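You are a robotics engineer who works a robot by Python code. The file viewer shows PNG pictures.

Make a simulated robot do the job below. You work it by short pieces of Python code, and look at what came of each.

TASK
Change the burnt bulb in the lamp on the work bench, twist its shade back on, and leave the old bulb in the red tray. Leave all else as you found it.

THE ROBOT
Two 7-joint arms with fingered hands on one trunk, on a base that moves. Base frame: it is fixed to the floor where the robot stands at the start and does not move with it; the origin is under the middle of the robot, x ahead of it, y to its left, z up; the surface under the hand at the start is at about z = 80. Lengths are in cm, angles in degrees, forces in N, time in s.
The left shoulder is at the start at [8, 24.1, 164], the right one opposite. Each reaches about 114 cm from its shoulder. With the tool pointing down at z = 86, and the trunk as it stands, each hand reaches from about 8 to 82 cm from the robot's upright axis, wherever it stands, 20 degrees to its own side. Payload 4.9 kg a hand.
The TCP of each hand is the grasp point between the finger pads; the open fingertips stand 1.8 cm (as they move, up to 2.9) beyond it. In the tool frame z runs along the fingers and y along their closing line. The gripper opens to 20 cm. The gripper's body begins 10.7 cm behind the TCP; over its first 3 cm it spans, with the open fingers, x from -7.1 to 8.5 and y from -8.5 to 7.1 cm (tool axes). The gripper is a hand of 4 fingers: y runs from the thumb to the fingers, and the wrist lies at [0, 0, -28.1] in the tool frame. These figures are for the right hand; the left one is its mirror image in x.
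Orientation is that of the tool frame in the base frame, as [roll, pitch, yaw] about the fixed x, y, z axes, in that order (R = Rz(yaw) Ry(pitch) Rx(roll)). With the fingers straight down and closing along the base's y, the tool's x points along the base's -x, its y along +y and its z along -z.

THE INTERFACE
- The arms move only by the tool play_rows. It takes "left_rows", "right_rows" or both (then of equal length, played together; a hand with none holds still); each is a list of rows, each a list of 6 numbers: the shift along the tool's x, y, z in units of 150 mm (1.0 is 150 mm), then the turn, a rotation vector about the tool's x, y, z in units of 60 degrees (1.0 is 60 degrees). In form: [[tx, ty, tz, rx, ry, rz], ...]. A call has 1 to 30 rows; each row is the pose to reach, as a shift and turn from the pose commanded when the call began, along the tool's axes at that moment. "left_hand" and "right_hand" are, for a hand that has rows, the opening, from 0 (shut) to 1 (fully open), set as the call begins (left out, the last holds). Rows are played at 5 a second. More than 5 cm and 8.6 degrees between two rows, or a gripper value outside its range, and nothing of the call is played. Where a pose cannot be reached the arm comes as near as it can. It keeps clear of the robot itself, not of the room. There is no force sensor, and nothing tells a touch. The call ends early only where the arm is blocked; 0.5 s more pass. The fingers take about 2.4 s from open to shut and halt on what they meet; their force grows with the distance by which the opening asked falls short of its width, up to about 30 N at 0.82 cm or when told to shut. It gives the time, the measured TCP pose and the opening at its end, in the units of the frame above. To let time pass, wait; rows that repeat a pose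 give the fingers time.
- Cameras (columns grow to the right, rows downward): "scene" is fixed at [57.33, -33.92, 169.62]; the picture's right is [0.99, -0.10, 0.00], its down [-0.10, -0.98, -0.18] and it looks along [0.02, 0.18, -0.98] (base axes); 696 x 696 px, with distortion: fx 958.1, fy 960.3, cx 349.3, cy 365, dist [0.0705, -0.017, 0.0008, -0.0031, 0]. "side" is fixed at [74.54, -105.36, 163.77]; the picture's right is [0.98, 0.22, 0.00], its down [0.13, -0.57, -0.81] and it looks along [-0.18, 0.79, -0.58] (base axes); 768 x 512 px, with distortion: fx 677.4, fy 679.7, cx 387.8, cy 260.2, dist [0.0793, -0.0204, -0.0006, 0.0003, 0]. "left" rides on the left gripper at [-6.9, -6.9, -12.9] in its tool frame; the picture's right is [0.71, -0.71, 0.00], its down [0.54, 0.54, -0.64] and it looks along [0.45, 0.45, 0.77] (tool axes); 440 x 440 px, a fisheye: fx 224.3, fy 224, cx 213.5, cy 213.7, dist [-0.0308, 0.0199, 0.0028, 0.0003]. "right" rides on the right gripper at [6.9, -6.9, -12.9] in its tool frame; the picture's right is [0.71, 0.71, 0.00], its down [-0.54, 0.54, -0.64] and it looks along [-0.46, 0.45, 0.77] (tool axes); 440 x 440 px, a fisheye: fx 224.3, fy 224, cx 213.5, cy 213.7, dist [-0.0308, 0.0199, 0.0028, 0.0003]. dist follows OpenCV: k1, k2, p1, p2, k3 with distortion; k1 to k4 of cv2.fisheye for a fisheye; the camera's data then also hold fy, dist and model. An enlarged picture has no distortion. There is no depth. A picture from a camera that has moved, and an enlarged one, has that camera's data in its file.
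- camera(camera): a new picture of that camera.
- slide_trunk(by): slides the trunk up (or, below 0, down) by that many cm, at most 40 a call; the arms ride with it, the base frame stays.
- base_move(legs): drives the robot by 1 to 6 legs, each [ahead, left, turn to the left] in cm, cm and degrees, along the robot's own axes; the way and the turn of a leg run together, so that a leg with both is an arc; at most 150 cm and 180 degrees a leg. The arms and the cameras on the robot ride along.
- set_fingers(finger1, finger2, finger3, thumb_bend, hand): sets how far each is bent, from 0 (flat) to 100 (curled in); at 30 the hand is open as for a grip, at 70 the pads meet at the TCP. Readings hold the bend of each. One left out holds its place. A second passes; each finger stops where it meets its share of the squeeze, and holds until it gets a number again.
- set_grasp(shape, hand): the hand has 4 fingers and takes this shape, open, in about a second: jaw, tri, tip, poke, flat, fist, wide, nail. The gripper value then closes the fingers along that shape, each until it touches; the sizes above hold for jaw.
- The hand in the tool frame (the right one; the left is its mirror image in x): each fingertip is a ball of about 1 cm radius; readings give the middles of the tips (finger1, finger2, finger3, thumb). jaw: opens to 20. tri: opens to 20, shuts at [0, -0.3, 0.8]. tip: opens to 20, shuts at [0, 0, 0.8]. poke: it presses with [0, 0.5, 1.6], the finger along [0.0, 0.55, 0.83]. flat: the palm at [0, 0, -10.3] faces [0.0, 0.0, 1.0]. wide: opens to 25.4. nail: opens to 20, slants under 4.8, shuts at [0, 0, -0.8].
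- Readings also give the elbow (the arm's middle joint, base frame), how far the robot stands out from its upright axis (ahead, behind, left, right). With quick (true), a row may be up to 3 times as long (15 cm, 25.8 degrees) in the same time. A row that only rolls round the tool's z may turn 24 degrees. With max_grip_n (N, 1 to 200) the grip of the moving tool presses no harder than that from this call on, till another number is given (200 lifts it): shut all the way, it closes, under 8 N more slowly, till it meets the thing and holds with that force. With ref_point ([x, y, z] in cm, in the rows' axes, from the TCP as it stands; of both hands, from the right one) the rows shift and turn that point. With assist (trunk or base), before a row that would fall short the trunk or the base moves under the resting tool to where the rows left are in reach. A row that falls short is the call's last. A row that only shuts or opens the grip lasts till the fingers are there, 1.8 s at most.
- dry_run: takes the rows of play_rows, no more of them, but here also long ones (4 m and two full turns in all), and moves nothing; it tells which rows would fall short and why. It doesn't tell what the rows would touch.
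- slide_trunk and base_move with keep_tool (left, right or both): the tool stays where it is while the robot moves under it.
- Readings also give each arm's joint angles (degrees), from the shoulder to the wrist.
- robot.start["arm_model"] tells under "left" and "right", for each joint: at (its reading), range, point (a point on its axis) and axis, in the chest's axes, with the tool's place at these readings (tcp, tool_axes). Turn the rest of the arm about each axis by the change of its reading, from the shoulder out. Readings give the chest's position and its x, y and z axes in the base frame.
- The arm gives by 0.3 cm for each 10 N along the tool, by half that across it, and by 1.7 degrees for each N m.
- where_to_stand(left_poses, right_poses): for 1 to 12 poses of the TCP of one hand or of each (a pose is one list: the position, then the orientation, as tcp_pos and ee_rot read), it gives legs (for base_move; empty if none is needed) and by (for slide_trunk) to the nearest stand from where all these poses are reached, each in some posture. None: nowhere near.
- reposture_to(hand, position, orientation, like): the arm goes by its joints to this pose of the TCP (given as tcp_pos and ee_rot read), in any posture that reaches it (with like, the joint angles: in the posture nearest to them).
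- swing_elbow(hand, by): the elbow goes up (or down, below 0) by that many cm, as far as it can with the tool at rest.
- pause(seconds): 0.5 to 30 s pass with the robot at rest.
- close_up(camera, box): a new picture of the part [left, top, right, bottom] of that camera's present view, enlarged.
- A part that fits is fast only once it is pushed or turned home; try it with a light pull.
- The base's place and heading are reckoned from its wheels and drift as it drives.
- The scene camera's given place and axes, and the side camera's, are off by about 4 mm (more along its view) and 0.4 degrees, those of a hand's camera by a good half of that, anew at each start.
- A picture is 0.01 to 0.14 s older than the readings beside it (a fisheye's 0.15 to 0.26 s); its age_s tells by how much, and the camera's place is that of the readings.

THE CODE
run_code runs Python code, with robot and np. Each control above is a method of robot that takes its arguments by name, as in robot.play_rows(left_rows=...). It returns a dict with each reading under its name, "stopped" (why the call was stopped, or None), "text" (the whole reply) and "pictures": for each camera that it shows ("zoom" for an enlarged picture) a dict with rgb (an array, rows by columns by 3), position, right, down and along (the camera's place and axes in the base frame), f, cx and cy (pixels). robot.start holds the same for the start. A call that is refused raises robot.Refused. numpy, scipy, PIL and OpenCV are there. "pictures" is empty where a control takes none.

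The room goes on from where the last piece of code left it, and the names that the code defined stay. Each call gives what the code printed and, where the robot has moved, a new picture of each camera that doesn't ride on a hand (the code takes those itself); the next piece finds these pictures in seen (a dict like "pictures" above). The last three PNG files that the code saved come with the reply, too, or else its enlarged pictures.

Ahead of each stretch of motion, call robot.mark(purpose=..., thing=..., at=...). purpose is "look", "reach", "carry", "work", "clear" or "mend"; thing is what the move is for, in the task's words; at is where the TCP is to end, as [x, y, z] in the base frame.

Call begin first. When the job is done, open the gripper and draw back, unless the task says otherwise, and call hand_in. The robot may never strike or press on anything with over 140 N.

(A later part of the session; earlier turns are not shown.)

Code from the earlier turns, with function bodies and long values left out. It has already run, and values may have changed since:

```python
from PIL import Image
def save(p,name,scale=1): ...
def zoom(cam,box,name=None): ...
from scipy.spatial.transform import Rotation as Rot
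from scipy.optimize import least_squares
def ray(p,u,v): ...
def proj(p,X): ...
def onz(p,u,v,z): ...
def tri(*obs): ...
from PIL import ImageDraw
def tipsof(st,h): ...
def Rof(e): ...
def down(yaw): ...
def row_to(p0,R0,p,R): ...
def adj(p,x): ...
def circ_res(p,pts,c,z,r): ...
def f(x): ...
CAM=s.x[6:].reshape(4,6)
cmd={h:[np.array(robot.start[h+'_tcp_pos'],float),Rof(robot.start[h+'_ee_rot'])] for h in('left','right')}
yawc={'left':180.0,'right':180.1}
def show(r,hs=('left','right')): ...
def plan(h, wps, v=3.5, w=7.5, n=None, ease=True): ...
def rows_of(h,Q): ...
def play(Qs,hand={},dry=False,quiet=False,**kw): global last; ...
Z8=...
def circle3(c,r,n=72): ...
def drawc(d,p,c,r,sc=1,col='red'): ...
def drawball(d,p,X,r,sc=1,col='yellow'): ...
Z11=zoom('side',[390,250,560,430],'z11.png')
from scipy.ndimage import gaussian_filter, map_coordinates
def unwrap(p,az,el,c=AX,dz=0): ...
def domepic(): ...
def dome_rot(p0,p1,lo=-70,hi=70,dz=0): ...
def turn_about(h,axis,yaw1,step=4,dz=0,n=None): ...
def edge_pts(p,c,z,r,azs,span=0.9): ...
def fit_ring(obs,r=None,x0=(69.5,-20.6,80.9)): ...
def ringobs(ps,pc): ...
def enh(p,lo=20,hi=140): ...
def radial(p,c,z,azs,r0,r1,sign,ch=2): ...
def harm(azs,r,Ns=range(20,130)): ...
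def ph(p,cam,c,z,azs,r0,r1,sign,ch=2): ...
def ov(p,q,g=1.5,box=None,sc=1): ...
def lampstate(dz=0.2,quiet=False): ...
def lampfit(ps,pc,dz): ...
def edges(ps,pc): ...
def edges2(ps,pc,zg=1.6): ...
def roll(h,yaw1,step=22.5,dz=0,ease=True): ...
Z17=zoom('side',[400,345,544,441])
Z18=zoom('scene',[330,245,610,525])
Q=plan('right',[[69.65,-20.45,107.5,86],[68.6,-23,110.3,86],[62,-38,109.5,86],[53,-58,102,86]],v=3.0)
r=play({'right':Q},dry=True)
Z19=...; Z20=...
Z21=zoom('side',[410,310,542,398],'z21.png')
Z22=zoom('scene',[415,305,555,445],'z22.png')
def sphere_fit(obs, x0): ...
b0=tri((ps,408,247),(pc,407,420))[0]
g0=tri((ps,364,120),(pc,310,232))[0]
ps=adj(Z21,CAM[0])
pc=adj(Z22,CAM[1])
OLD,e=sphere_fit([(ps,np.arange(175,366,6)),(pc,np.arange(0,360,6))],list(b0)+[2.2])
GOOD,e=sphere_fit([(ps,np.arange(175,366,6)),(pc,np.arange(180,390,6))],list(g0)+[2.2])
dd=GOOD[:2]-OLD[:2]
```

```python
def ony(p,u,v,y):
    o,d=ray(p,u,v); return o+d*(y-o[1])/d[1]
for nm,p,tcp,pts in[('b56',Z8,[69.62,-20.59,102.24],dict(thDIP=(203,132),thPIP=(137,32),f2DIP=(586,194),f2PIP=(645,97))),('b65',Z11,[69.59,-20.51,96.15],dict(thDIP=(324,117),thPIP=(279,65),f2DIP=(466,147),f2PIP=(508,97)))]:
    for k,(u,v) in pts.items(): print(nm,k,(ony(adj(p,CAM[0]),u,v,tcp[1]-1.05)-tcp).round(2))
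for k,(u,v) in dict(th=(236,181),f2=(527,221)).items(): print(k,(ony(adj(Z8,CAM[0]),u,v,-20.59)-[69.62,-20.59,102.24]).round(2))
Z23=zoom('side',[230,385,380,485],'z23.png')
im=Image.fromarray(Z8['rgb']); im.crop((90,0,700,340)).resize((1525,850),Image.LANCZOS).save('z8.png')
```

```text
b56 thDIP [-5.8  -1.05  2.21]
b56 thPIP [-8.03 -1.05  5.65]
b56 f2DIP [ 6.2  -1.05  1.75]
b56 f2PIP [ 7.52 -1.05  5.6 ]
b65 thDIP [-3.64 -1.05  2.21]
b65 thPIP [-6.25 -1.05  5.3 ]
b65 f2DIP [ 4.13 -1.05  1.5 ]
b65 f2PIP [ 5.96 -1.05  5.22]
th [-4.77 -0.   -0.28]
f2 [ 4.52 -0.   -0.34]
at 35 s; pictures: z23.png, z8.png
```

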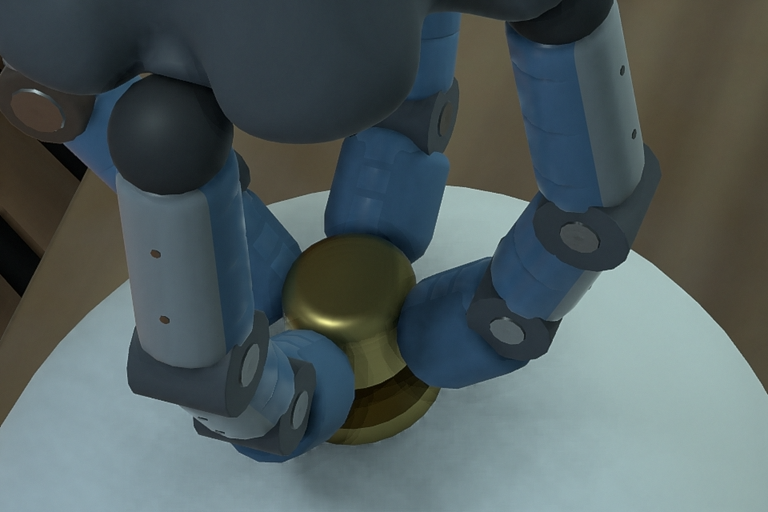

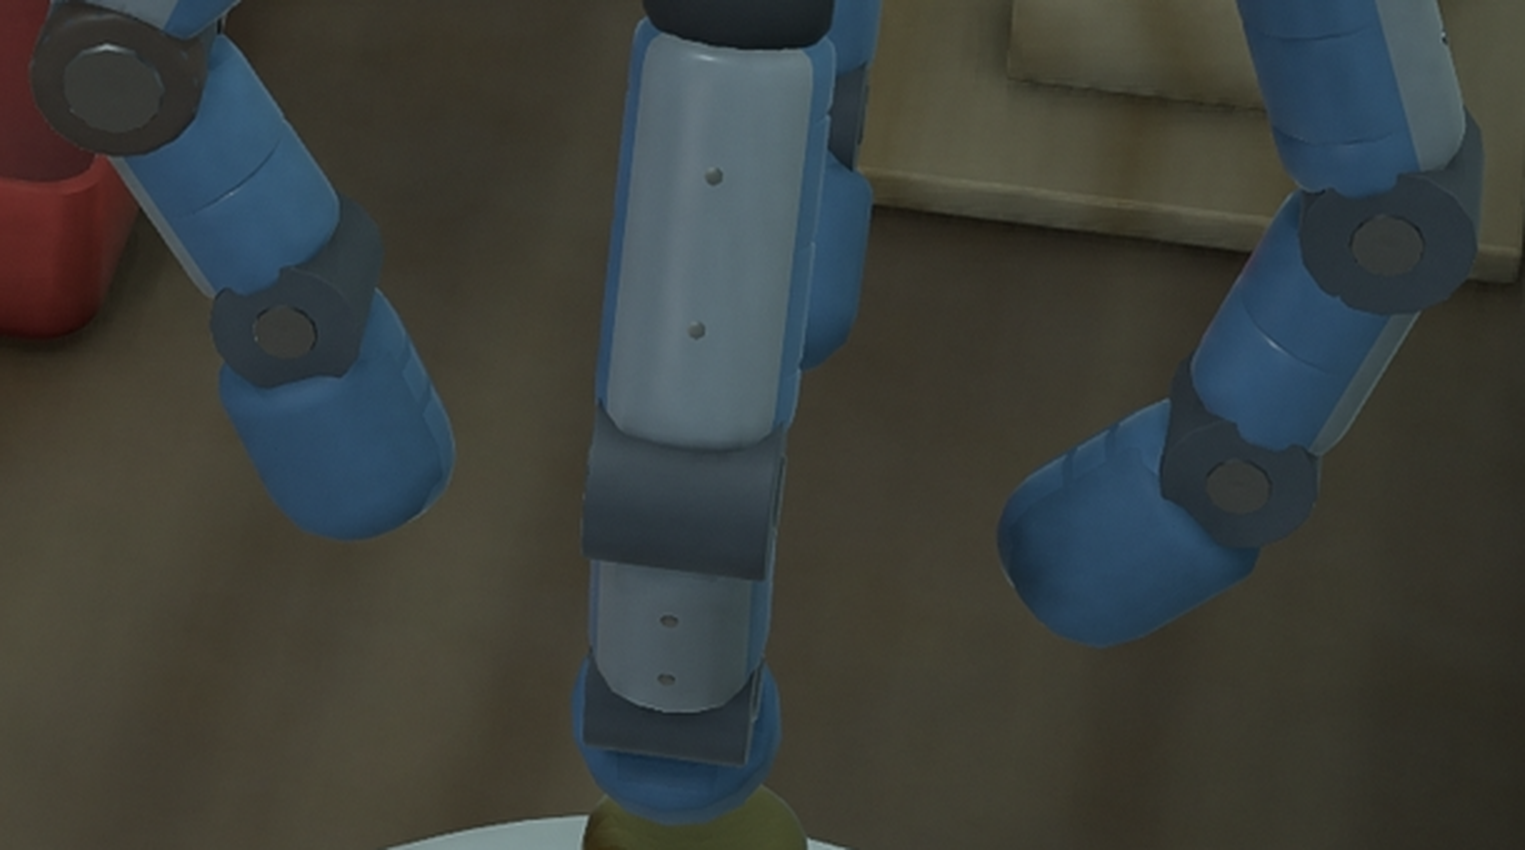

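```python
AM=robot.start['arm_model']
def fk(h,q):
    m=AM[h]; R=np.eye(3); t=np.zeros(3); pts=[]
    for i in range(7):
        a=np.array(m['axis'][i]); a=a/np.linalg.norm(a); p=np.array(m['point'][i]); pts.append(R@p+t)
        Ri=Rot.from_rotvec(a*np.radians(q[i]-m['at'][i])).as_matrix()
        t=t+R@(p-Ri@p); R=R@Ri
    return R@np.array(m['tcp'])+t, R@np.array(m['tool_axes']).T, pts
def ik(h,X,st,q0=None):
    bx,by,th,dz=st; Rb=Rot.from_euler('z',th,degrees=True)
    Xc=Rb.inv().apply(np.array(X)-[bx,by,0])-[0.6,0,164+dz]
    m=AM[h]; lo,hi=np.array(m['range']).T
    def f(q):
        p,R,_=fk(h,np.r_[q,0]); return np.r_[(p-Xc)*10,(R[:,2]-[0,0,-1])*500,q[2]*.01,np.clip(-108-q[5],0,None)*.5]
    s=least_squares(f,np.array([0,30,(-20 if h=='left' else 20),70,0,-90.]),bounds=(lo[:6],hi[:6]))
    p,R,pts=fk(h,np.r_[s.x,0]); return s.x.round(0),round(np.linalg.norm(p-Xc),1),(Rb.apply(pts[3]+[0.6,0,164+dz])+[bx,by,0]).round(0)
keys=[('left','socket',[70.9,-24,88.3]),('left','over',[70.9,-24,97]),('left','tray',[52,17.5,86]),('left','overtray',[52,15,95]),('left','new',[74.6,23,88]),('right','park',[53,-58,102]),('right','seat',[69.6,-20.4,96]),('right','high',[69.6,-20.4,110])]
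for st in[(0,0,0,-30),(0,-20,0,-10),(0,-18,-12,0),(2,-20,-8,0),(0,0,-20,-12)]:
    print(st)
    for h,nm,X in keys: print('  ',nm,*ik(h,X,st))
```

```text
(0, 0, 0, -30)
   socket [ -38.   53.   -0.   51.    0. -104.] 0.0 [ 38.   1. 110.]
   over [ -21.   61.  -38.   56.   35. -108.] 0.0 [ 45.   7. 116.]
   tray [  59.   48.  -95.  123.   51. -108.] 0.0 [ 29.  50. 104.]
   overtray [  51.   60.  -89.  126.   66. -108.] 0.0 [ 36.  52. 112.]
   new [  35.   49.  -61.   85.   44. -108.] 0.0 [ 39.  41. 106.]
   park [ -13.   68.   78.  109.  -73. -108.] 0.0 [ 50. -18. 118.]
   seat [ -49.   61.   74.   99.  -62. -108.] 0.0 [ 37.   3. 113.]
   high [ -48.   78.   74.  100.  -81. -108.] 0.0 [ 40.   6. 126.]
(0, -20, 0, -10)
   socket [-24.  32.   0.  60.   0. -93.] 0.0 [ 33.  -7. 118.]
   over [ -24.   33.   -0.   71.    0. -104.] 0.0 [ 34.  -7. 119.]
   tray [  17.    0.    0.  102.   -0. -102.] 0.0 [ 13.   6. 109.]
   overtray [  11.    2.    2.  112.   -0. -115.] 0.0 [ 14.   6. 110.]
   new [ 16.  33.   0.  59.  -0. -92.] 0.0 [ 35.  12. 119.]
   park [ -49.   41.   92.  116.  -43. -108.] 0.0 [ 30. -25. 120.]
   seat [ -21.   28.    0.   77.    0. -106.] 0.0 [ 31. -35. 117.]
   high [  18.   52.  -65.   88.   49. -108.] 0.0 [ 44. -51. 128.]
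(0, -18, -12, 0)
   socket [-14.  27.   0.  55.  -0. -82.] 0.0 [ 35.  -6. 126.]
   over [-14.  25.   0.  70.  -0. -95.] 0.0 [ 34.  -6. 125.]
   tray [ 31.  -5.  -0.  94.  -0. -89.] 0.0 [ 13.   4. 119.]
   overtray [  28.   -6.    0.  107.   -0. -101.] 0.0 [ 12.   4. 119.]
   new [ 29.  27.  -0.  54.  -0. -82.] 0.0 [ 36.  11. 126.]
   park [   6.   10.   -2.   99.    0. -109.] 0.0 [ 14. -47. 121.]
   seat [-31.  35.   0.  52.   0. -87.] 0.0 [ 31. -34. 130.]
   high [ -31.   36.   -0.   70.    0. -106.] 0.0 [ 31. -34. 130.]
(2, -20, -8, 0)
   socket [-17.  25.   0.  58.  -0. -83.] 0.0 [ 34.  -7. 125.]
   over [-17.  24.   0.  72.  -0. -96.] 0.0 [ 33.  -6. 125.]
   tray [ 29.  -5.   0.  94.  -0. -89.] 0.0 [ 14.   3. 119.]
   overtray [  26.   -6.    0.  108.   -0. -101.] 0.0 [ 13.   3. 119.]
   new [ 26.  27.   0.  54.  -0. -82.] 0.0 [ 36.  10. 126.]
   park [ -58.   14.   76.  105.  -14. -108.] 0.0 [ 18. -38. 121.]
   seat [-29.  30.   0.  61.   0. -91.] 0.0 [ 31. -35. 128.]
   high [ -13.   34.  -25.   77.   15. -108.] 0.0 [ 34. -41. 129.]
(0, 0, -20, -12)
   socket [-19.  35.  -0.  59.  -0. -94.] 0.0 [ 39.   2. 118.]
   over [ -19.   36.    0.   69.   -0. -105.] 0.0 [ 39.   2. 118.]
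   tray [  16.  -12.   -0.  116.   -0. -105.] 0.0 [ 11.  20. 107.]
   overtray [ 101.  -33.  -65.  126.  -32. -108.] 0.0 [ 16.  -3. 114.]
   new [  23.   18.    0.   85.   -0. -103.] 0.0 [ 34.  21. 111.]
   park [ -29.   42.   63.   90.  -39. -108.] 0.0 [ 31. -24. 120.]
   seat [ -24.   35.   -0.   69.    0. -104.] 0.0 [ 29. -23. 118.]
   high [   8.   54.  -58.   79.   47. -108.] 0.0 [ 34. -40. 128.]
at 35 s; pictures: none, as the robot has not moved
```

```python
robot.mark(purpose='reach',thing='burnt bulb',at=[59,-24,106.3])
r=robot.base_move(legs=[[1.5,-19,-10]],keep_tool='right'); last=r; show(r); print(r['robot x, y, heading'],r['chest axes'])
Z24=zoom('side',[230,385,380,485],'z24.png')
L2=robot.camera(camera='left')['pictures']['left']; save(L2,'l.png',2)
```

```text
t 39.6 stopped None
  left tcp_pos [58.5, -23.76, 106.34]
  left ee_rot [179.8, -0.1, 170.3]
  left width 19.99
  left bend [30.0, 30.0, 30.0, 30.0]
  left fingertips [[-11.01, -0.01, 0.76], [-0.07, 10.99, 0.79], [11.02, 0.03, 0.78], [-0.03, -11.06, 0.82]]
  left joint angles [-21.3, 13.2, 0.8, 101.1, -0.3, -114.2, 110.4]
  left elbow [24.09, -3.67, 121.41]
  right tcp_pos [53.04, -57.46, 102.15]
  right ee_rot [179.6, 0.1, 86.1]
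  right width 2.39
  right bend [66.0, 65.0, 66.0, 66.0]
  right fingertips [[2.04, 0.08, 0.7], [0.02, 2.42, 0.78], [-2.24, 0.15, 0.77], [-0.04, -1.72, 0.7]]
  right joint angles [-28.5, 9.9, 38.6, 102.0, -6.5, -109.1, -17.8]
  right elbow [14.76, -43.08, 120.37]
[] [0.44, -19.08, 164.01]
[-0.07, -18.57, -9.6] [[0.9857, -0.1685, -0.0034], [0.1686, 0.9857, 0.0007], [0.0033, -0.0013, 1.0]]
at 40 s; pictures: scene, side, z24.png, l.png
```

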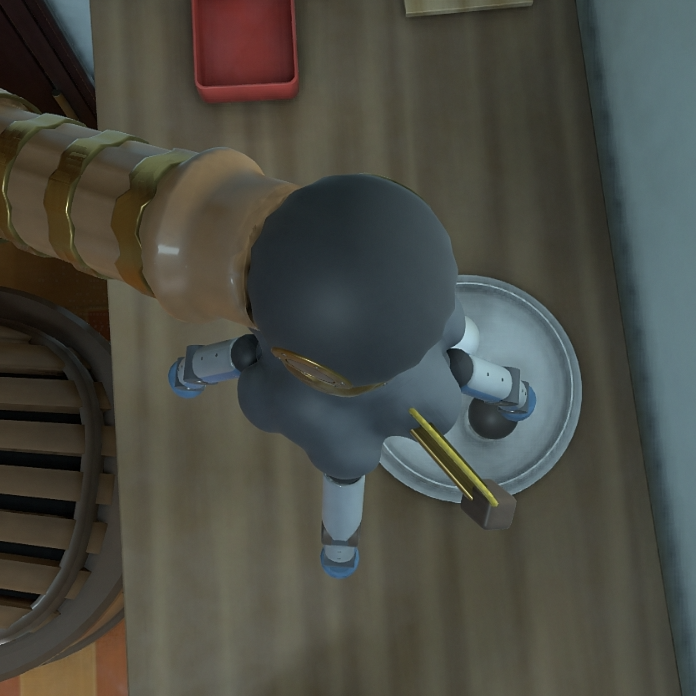

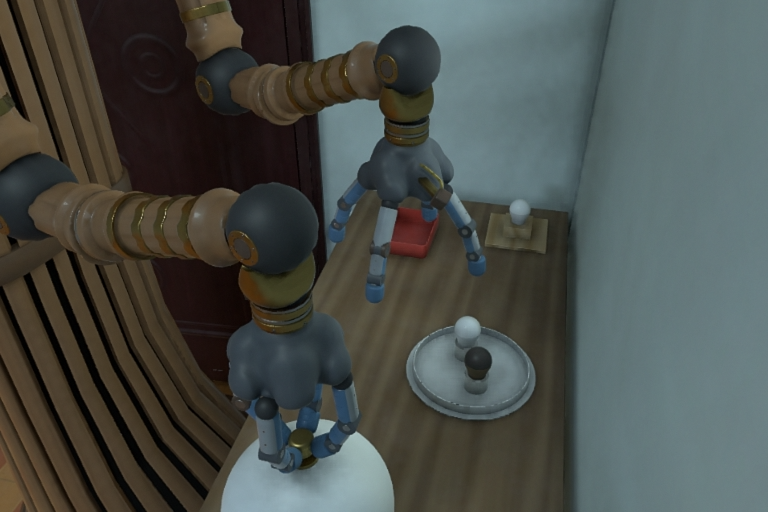

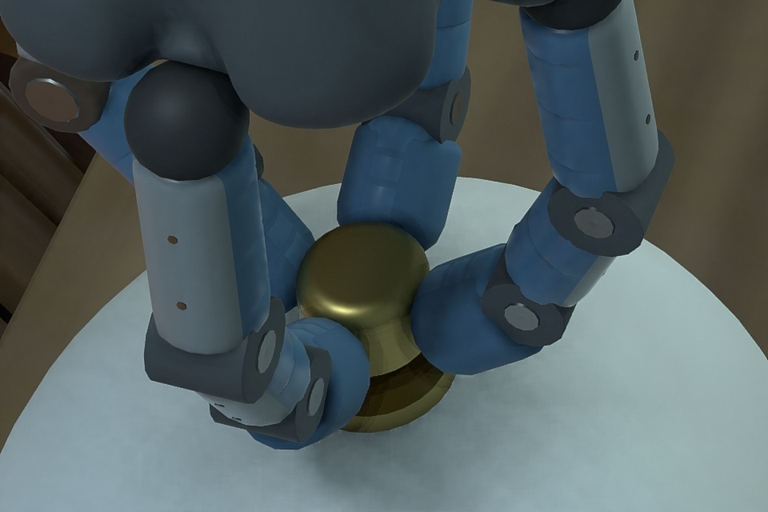

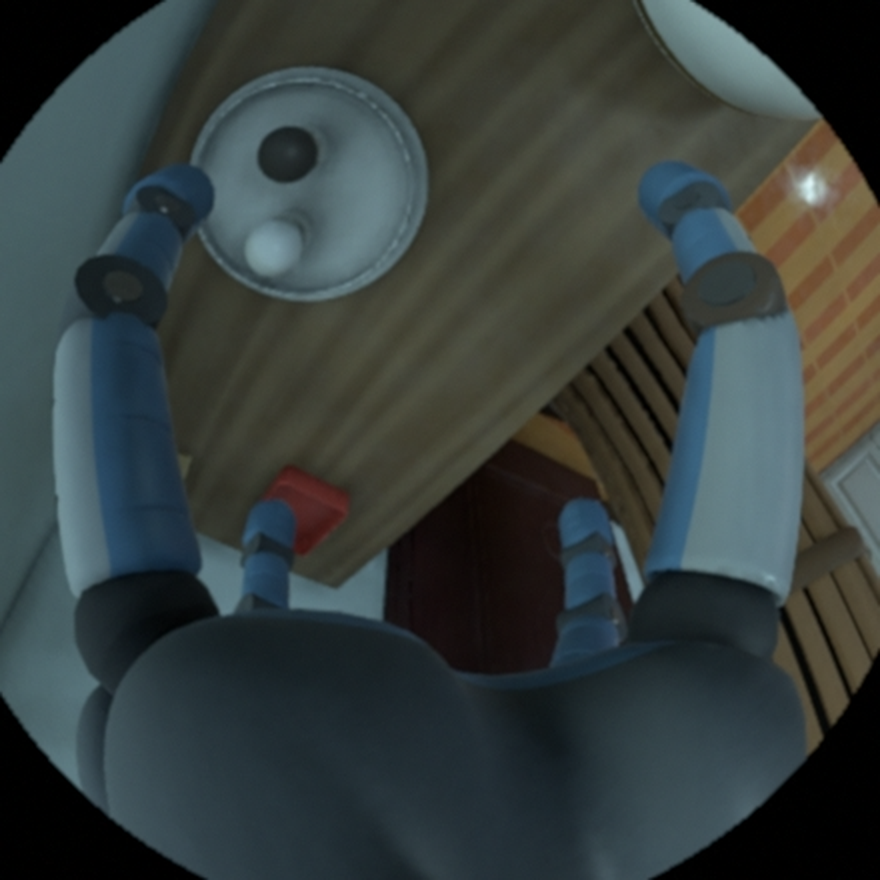

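```python
cmd['left']=[np.array(last['left_tcp_pos']),Rof(last['left_ee_rot'])]; yawc['left']=170.3
cmd['right']=[np.array(last['right_tcp_pos']),Rof(last['right_ee_rot'])]; yawc['right']=86.1
Q=plan('left',[[66,-23.9,101.5,35],[70.95,-24.0,93.5,-105]],v=3,w=19); print(Q.round(1))
r=play({'left':Q},dry=True)
if 'every row is in reach' in r['text']:
    robot.mark(purpose='reach',thing='burnt bulb',at=[70.95,-24,88.2])
    play({'left':Q},hand={'left':0.3},quick=True)
    L3=robot.camera(camera='left')['pictures']['left']
    Z25=zoom('left',[150,100,280,230]); Z26=zoom('side',[410,290,560,390])
    T=tipsof(last,'left')
    im=Image.fromarray(Z25['rgb']).resize((880,880),Image.LANCZOS); d=ImageDraw.Draw(im)
    for X in T: drawball(d,Z25,X,1,2)
    drawball(d,Z25,OLD[:3],2.2,2,'red'); drawball(d,Z25,GOOD[:3],2.2,2,'red'); im.save('a.png')
    im=Image.fromarray(Z26['rgb']); d=ImageDraw.Draw(im); p=adj(Z26,CAM[0])
    for X in T: drawball(d,p,X,1)
    drawball(d,p,OLD[:3],2.2,1,'red'); im.save('b.png')
```

```text
[[  58.9  -23.8  106.2  164. ]
 [  59.8  -23.8  105.8  150.4]
 [  60.9  -23.8  105.2  132.3]
 [  62.   -23.8  104.6  114.2]
 [  63.   -23.8  104.    96. ]
 [  64.   -23.9  103.3   77.9]
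 [  64.9  -23.9  102.6   59.8]
 [  65.7  -23.9  101.8   41.7]
 [  66.5  -23.9  101.    23.6]
 [  67.2  -23.9  100.1    5.5]
 [  68.   -23.9   99.2  -12.6]
 [  68.6  -24.    98.2  -30.7]
 [  69.3  -24.    97.1  -48.9]
 [  69.9  -24.    96.   -67. ]
 [  70.4  -24.    94.8  -85.1]
 [  70.8  -24.    93.9  -98.7]
 [  71.   -24.    93.5 -105. ]]
left hand would fall short: row 11, 12, 13, 14, 15 (row 11: joint 7 at its end (1 is at the shoulder); short by 0.4 cm and 60.0 degrees; another posture of the arm reaches the last pose; with assist the robot looks for a place from which the rows are in reach)
left fingertips at the last pose, as now bent (base frame): [[73.7, -13.2, 92.7], [60.2, -21.0, 92.7], [68.0, -34.4, 92.8], [81.4, -26.7, 92.7]]
at 40 s; pictures: scene, side
```

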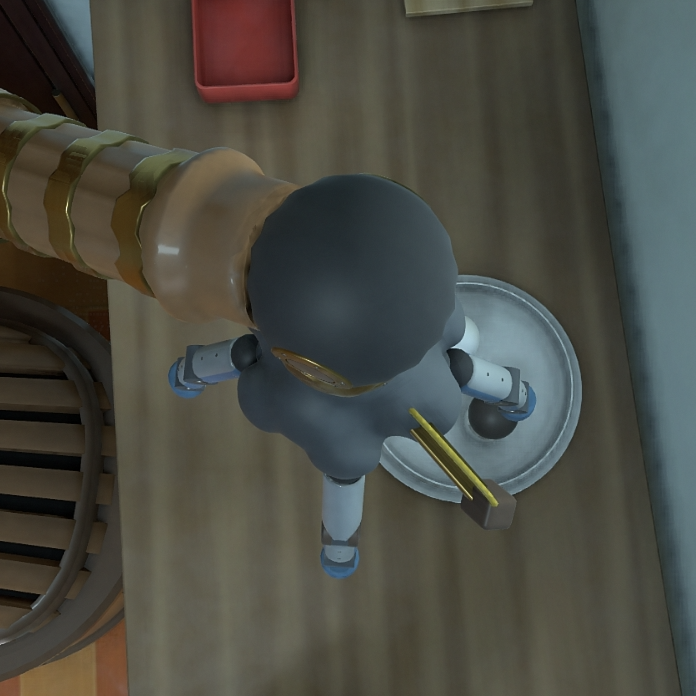

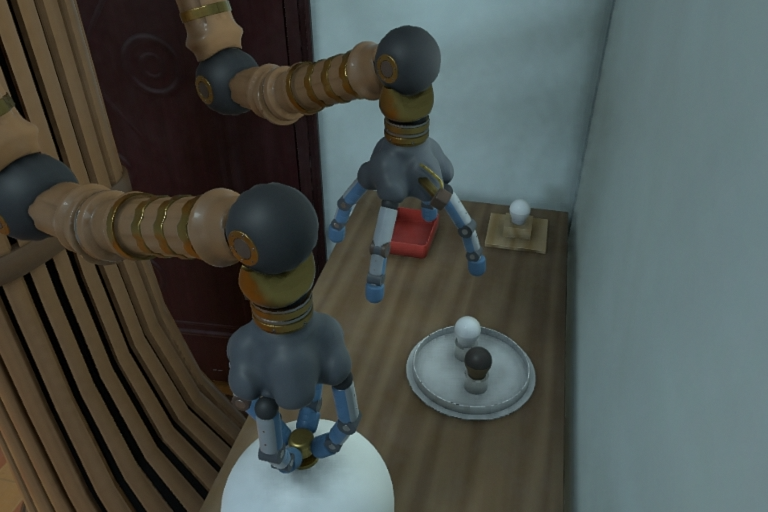

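```python
def rows_of(h,Q):
    out=[];prev=np.zeros(3)
    for q in Q:
        r=np.array(row_to(cmd[h][0],cmd[h][1],q[:3],down(q[3]))); v=r[3:]*60; a=np.linalg.norm(v)
        if a>1e-6:
            v=min([v,v*(a-360)/a,v*(a+360)/a],key=lambda w:np.linalg.norm(w-prev))
        else: v=np.array([0,0,360.*round(prev[2]/360)])
        prev=v; out.append([float(x) for x in list(r[:3])+list(v/60)])
    return out
def overlay_left(balls,boxl=[150,100,280,230],boxs=[410,290,560,390]):
    zl=zoom('left',boxl); zs=zoom('side',boxs); T=tipsof(last,'left')
    im=Image.fromarray(zl['rgb']).resize((880,880),Image.LANCZOS); d=ImageDraw.Draw(im)
    for X in T: drawball(d,zl,X,1,2)
    for b in balls: drawball(d,zl,b[:3],2.2,2,'red')
    im.save('a.png')
    im=Image.fromarray(zs['rgb']); d=ImageDraw.Draw(im); p=adj(zs,CAM[0])
    for X in T: drawball(d,p,X,1)
    for b in balls: drawball(d,p,b[:3],2.2,1,'red')
    im.save('b.png'); return zl,zs
r=play({'left':Q},dry=True)
if 'every row is in reach' in r['text']:
    robot.mark(purpose='reach',thing='burnt bulb',at=[70.95,-24,88.2])
    play({'left':Q},hand={'left':0.3},quick=True)
    Z25,Z26=overlay_left([OLD,GOOD])
```

```text
every row is in reach
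left fingertips at the last pose, as now bent (base frame): [[73.7, -13.2, 92.7], [60.2, -21.0, 92.7], [68.0, -34.4, 92.8], [81.4, -26.7, 92.7]]
t 43.4 stopped None
  left tcp_pos [70.89, -23.89, 93.39]
  left ee_rot [-179.9, -0.2, -105.2]
  left width 5.93
  left bend [58.0, 58.0, 58.0, 58.0]
  left fingertips [[-3.92, 0.01, 0.81], [0.09, 3.98, 0.76], [3.89, 0.0, 0.84], [-0.07, -3.97, 0.75]]
  left joint angles [9.6, 30.7, -43.1, 64.6, 20.4, -87.7, -156.9]
  left elbow [37.19, 0.71, 126.99]
["left joints allow a turn about the tool's z of: [20.0, -350.0]"] [0.5, -18.95, 164.02]
at 43 s; pictures: scene, side, a.png, b.png
```

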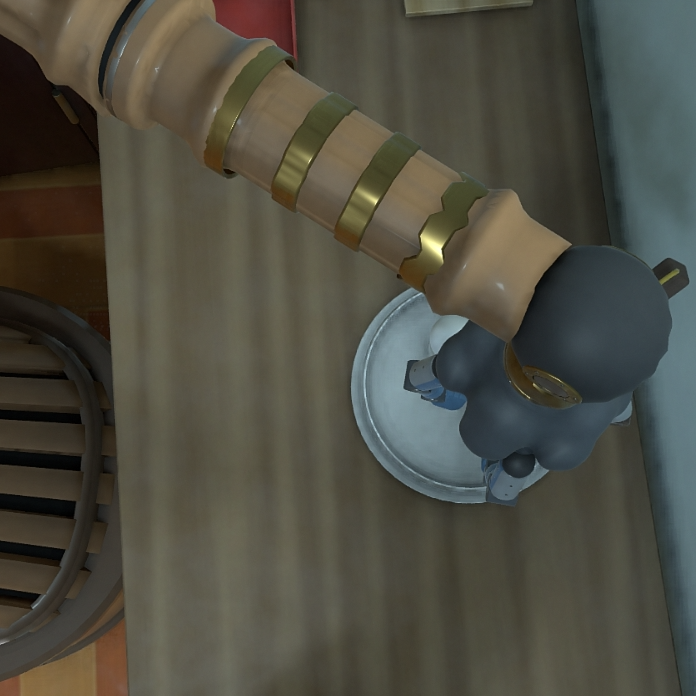

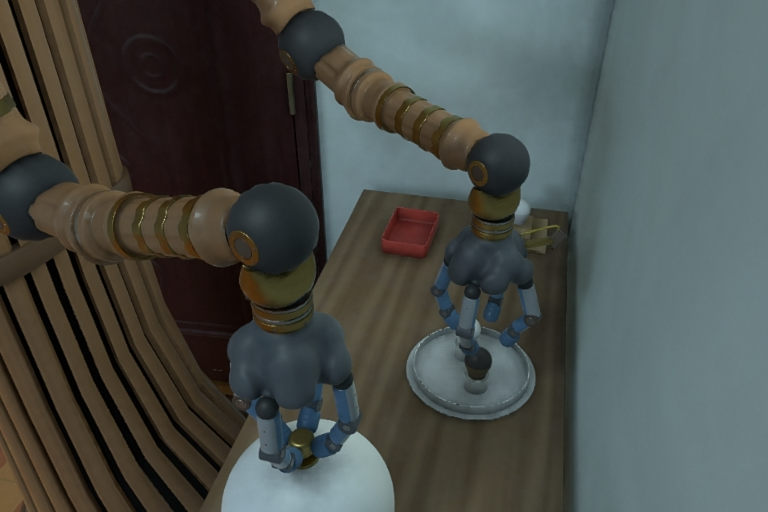

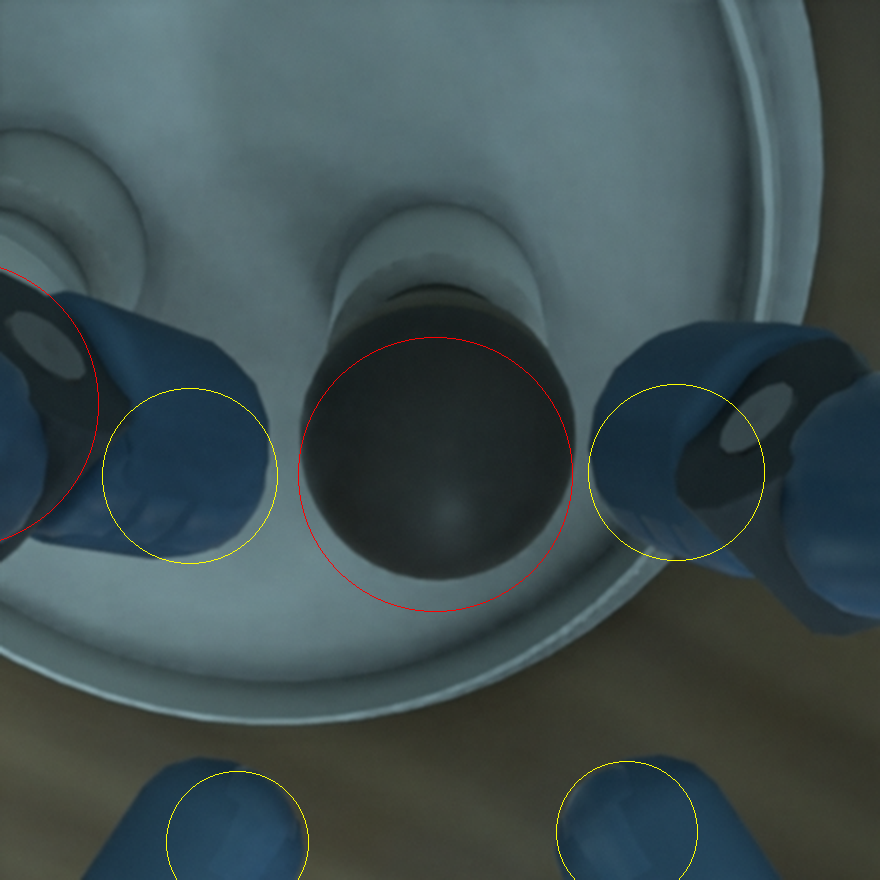

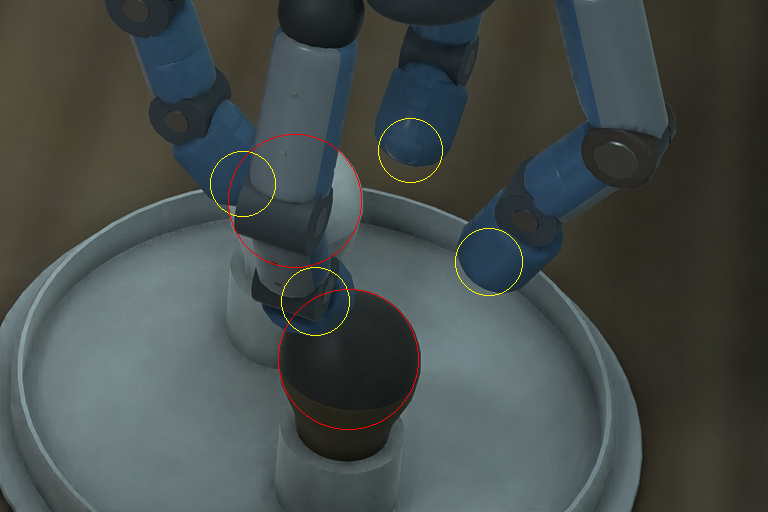

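```python
Q=plan('left',[[71.15,-24.05,88.2,-105]],v=2.0)
play({'left':Q})
Z27,Z28=overlay_left([[71.05,-24,86.7]],boxl=[150,120,280,250],boxs=[410,310,560,410])
Z29=zoom('scene',[400,300,560,460],'c.png')
```

```text
t 45.5 stopped None
  left tcp_pos [70.92, -24.0, 88.12]
  left ee_rot [180.0, 0.0, -105.1]
  left width 5.93
  left bend [58.0, 58.0, 58.0, 58.0]
  left fingertips [[-3.92, 0.01, 0.81], [0.09, 3.98, 0.76], [3.89, 0.0, 0.84], [-0.07, -3.97, 0.75]]
  left joint angles [6.5, 31.9, -42.9, 54.6, 21.4, -79.5, -157.6]
  left elbow [37.73, -0.46, 127.62]
["left joints allow a turn about the tool's z of: [20.0, -350.0]"] [0.49, -18.96, 164.02]
at 46 s; pictures: scene, side, a.png, b.png, c.png
```

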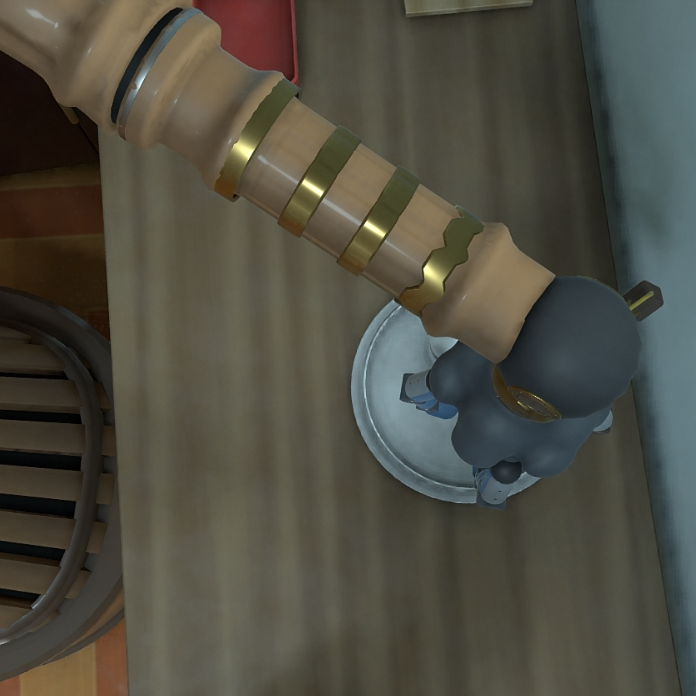

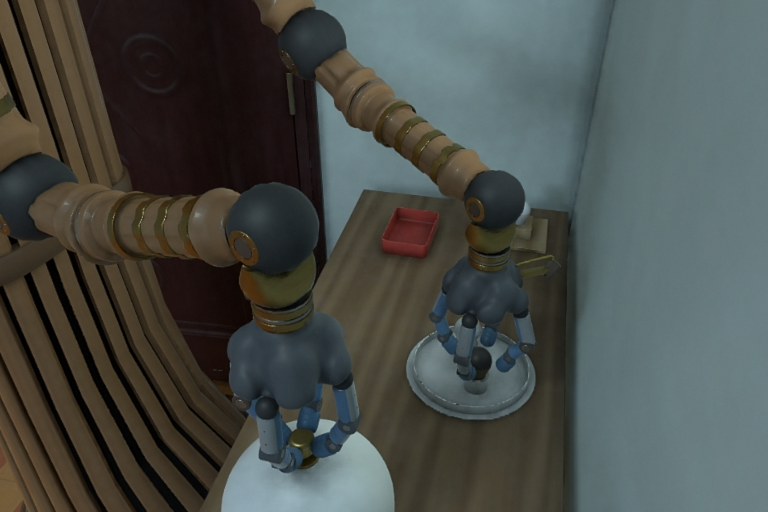

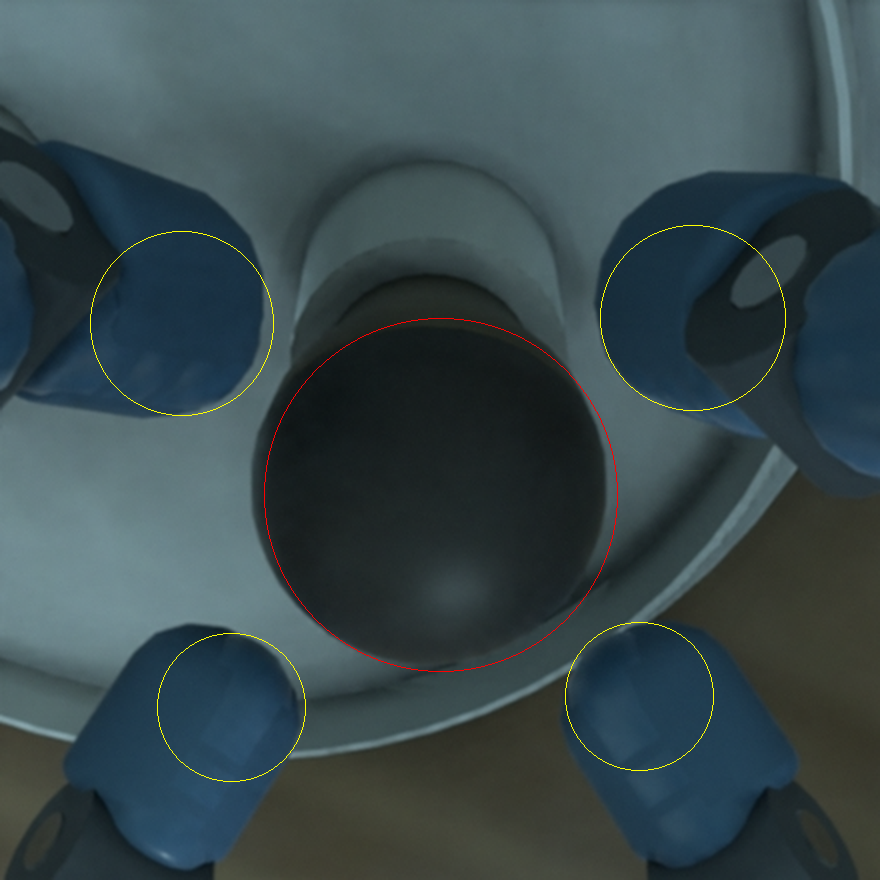

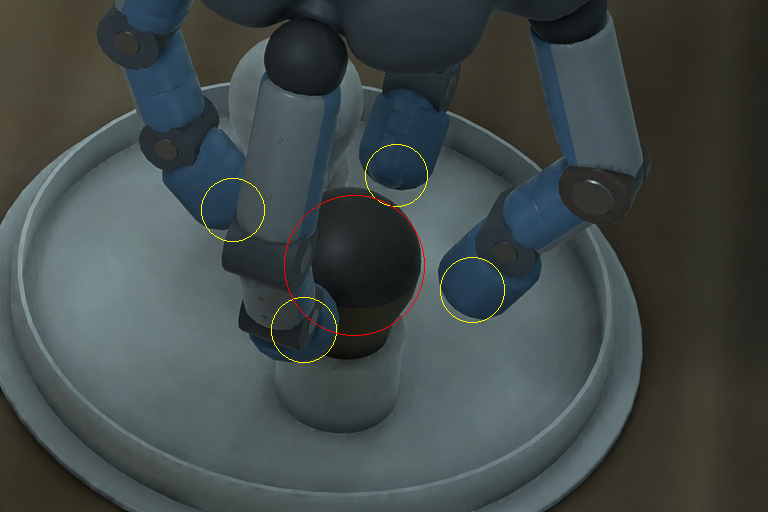

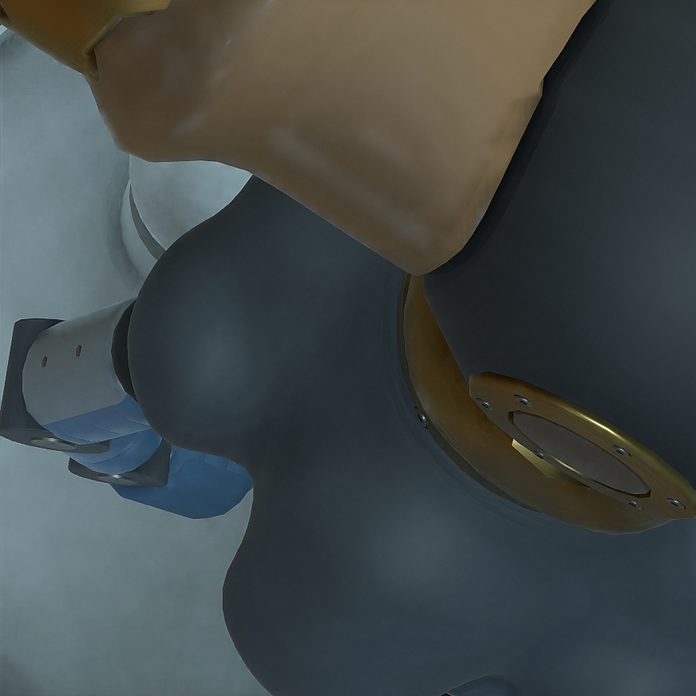

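```python
play({'left':np.array([[71.2,-24.0,88.15,-105]])},hand={'left':0.0},max_grip_n=15)
print(tipsof(last,'left').round(2),tipsof(last,'left').mean(0).round(2))
B0=zoom('side',[420,320,540,400],'b0.png'); H0=zoom('left',[150,120,280,250],'h0.png')
LP0=zoom('side',[400,325,544,421])
```

```text
t 47.0 stopped None
  left tcp_pos [71.09, -23.85, 88.1]
  left ee_rot [180.0, 0.0, -105.1]
  left width 3.08
  left bend [65.0, 64.0, 63.0, 64.0]
  left fingertips [[-2.36, 0.06, 0.76], [-0.02, 2.6, 0.81], [2.78, -0.02, 0.81], [-0.01, -2.36, 0.76]]
  left joint angles [6.5, 32.1, -42.9, 54.2, 21.5, -79.4, -157.8]
  left elbow [37.88, -0.77, 127.96]
["left joints allow a turn about the tool's z of: [20.0, -350.0]"] [0.49, -18.94, 164.02]
[[ 71.65 -21.56  87.34]
 [ 68.58 -23.15  87.29]
 [ 70.39 -26.54  87.29]
 [ 73.37 -24.46  87.34]] [ 71.   -23.93  87.31]
at 47 s; pictures: scene, side, b0.png, h0.png
```

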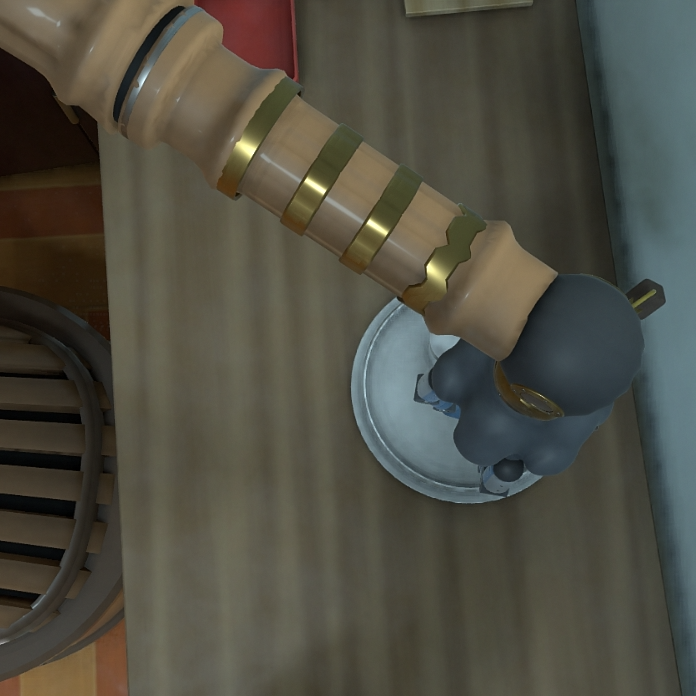

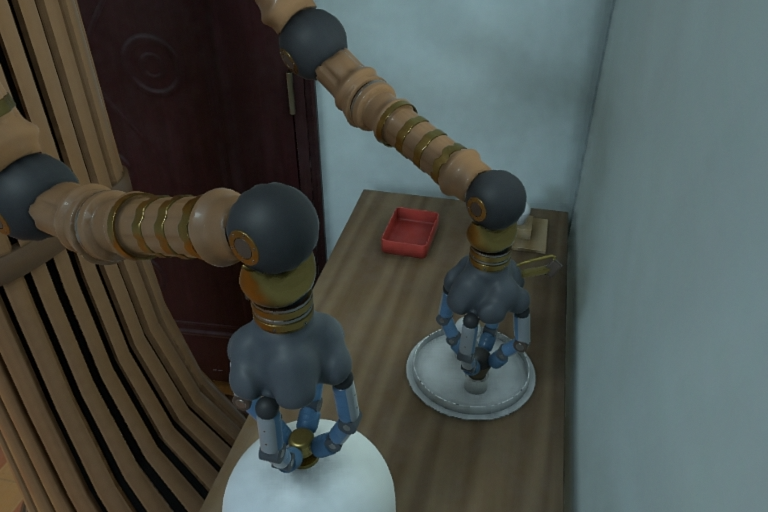

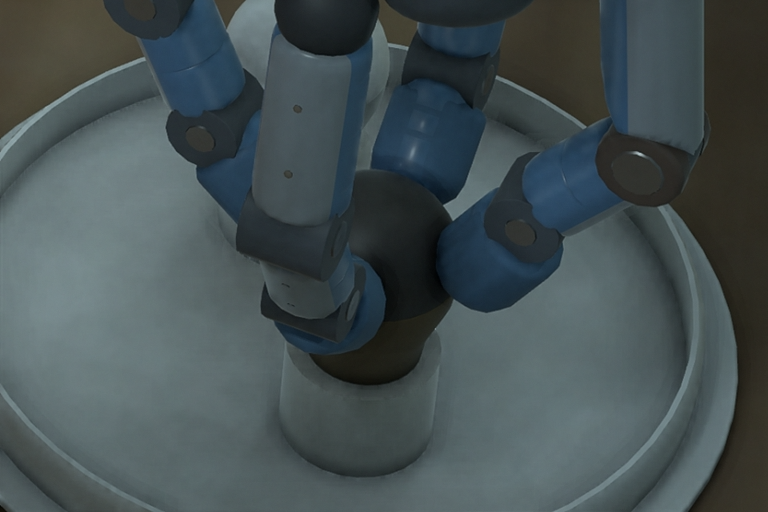

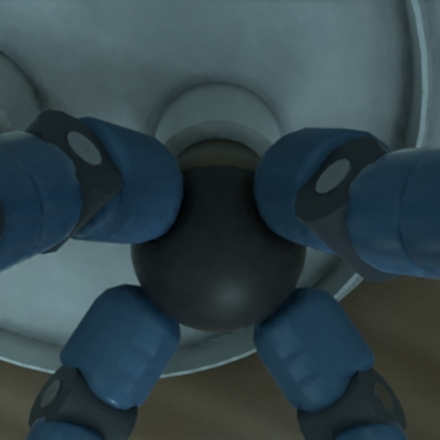

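```python
AXB=np.array([71.04,-24.15])
def bulbz(p,x0,angs):
    # sphere outline in the side camera, with x,y free only across the view
    return sphere_fit([(adj(p,CAM[0]),angs)],x0)
def lampshift(p0,p1):
    out=[]
    for p in(p0,p1):
        pa=adj(p,CAM[0]); azs=np.arange(-160,-20,.25); c=[69.605,-20.393]
        r=radial(pa,c,81.03,azs,11.5,10.6,1); m=np.isfinite(r)
        A=np.stack([np.ones_like(azs),np.cos(np.radians(azs)),np.sin(np.radians(azs))],1)[m]
        s=least_squares(lambda k:A@k-r[m],[11,0,0],loss='soft_l1',f_scale=.01).x
        a,y,H=harm(azs,r); out.append(np.r_[s,[q[2] for q in H if q[1]==56][0]])
    return (out[1]-out[0]).round(2)
robot.mark(purpose='work',thing='burnt bulb',at=[71.0,-24.0,88.1])
Q=turn_about('left',AXB,-57,step=6); Q[:,2]=88.03
play({'left':Q})
LP1=zoom('side',[400,325,544,421]); print(lampshift(LP0,LP1))
B1=zoom('side',[420,320,540,400],'b1.png'); H1=zoom('left',[150,120,280,250],'h1.png')
ov(LP0,LP1,2).save('c.png')
```

```text
t 49.1 stopped None
  left tcp_pos [70.94, -23.53, 88.34]
  left ee_rot [-179.9, -0.5, -57.2]
  left width 2.92
  left bend [66.0, 64.0, 63.0, 64.0]
  left fingertips [[-2.12, 0.12, 0.62], [0.12, 2.48, 0.79], [2.78, -0.02, 0.81], [-0.01, -2.26, 0.79]]
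  left joint angles [3.0, 29.7, -33.8, 55.4, 16.3, -80.5, -112.9]
  left elbow [36.58, -1.67, 126.88]
["left joints allow a turn about the tool's z of: [70.0, -300.0]"] [0.36, -19.03, 163.89]
[-0.   0.  -0.   0.3]
at 49 s; pictures: scene, side, b1.png, h1.png, c.png
```

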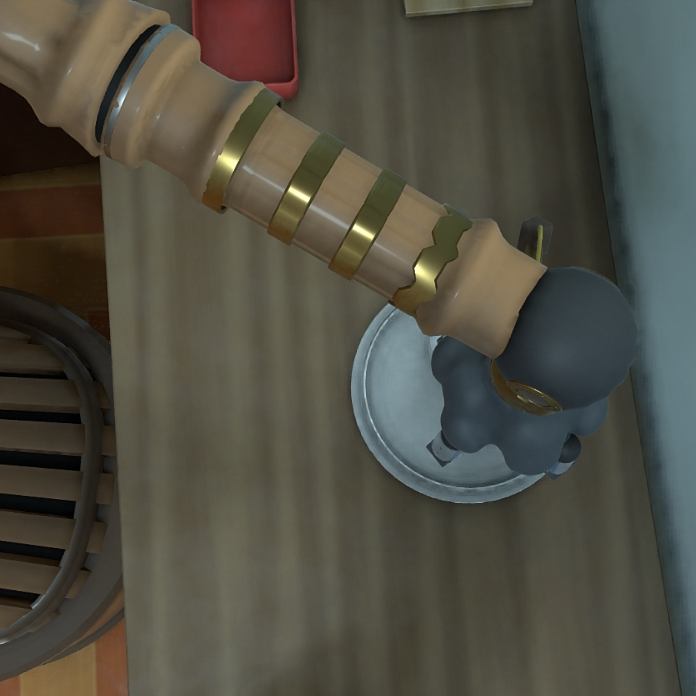

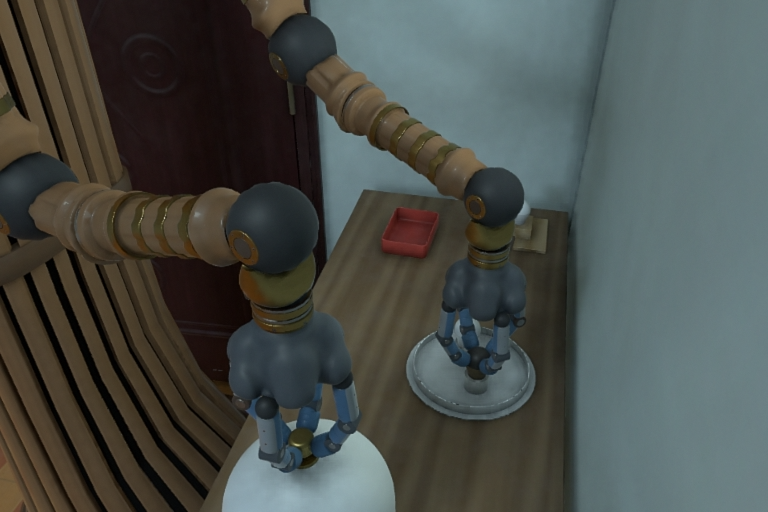

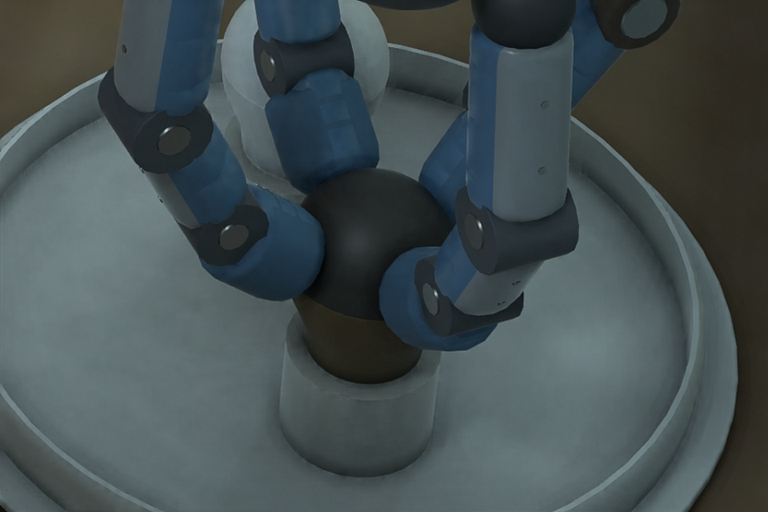

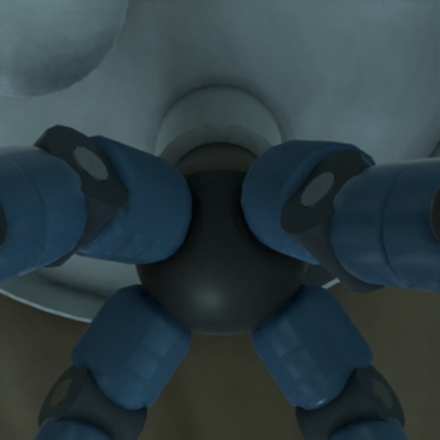

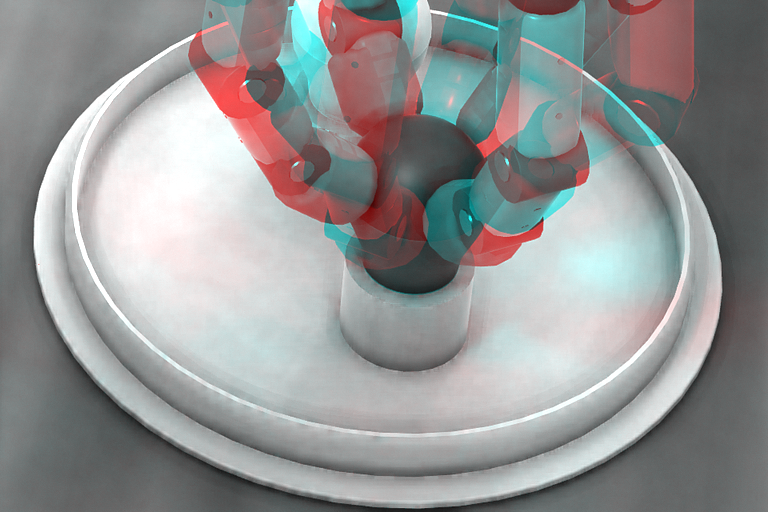

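```python
def vedge(p,us,v0,v1,ch=None):
    g=p['rgb'].astype(float); g=g[...,0]-g[...,2] if ch=='rb' else g.mean(2)
    g=gaussian_filter(g,1.0); out=[]
    for u in us:
        dv=np.abs(np.gradient(g[v0:v1,u])); k=np.argmax(dv); w=np.clip(dv-.5*dv[k],0,None); w[np.abs(np.arange(len(w))-k)>3]=0
        out.append(v0+(w*np.arange(len(w))).sum()/w.sum())
    return np.array(out)
for nm,p in(('B0',B0),('B1',B1)):
    print(nm,'top',vedge(p,range(362,400,6),160,180).round(1),'neck',vedge(p,range(350,390,6),372,392).round(1),'eq',vedge(p,range(366,384,3),310,330,'rb').round(1))
M=Image.new('RGB',(1500,900))
for k,p in enumerate([B0,B1]): M.paste(enh(p,5,80).crop((260,140,485,410)).resize((750,900),Image.BICUBIC),(750*k,0))
M.save('m.png')
```

```text
B0 top [169.9 169.6 168.4 169.3 172.1 168.3 168.8] neck [382.8 383.9 384.7 385.  384.8 384.2 383.2] eq [322.4 322.4 323.6 328.6 327.8 323. ]
B1 top [163.1 168.  167.1 168.4 169.3 170.7 172.2] neck [381.4 382.9 383.5 383.9 383.7 383.3 381.9] eq [318.9 319.1 319.4 319.6 320.  319.3]
at 49 s; pictures: m.png
```

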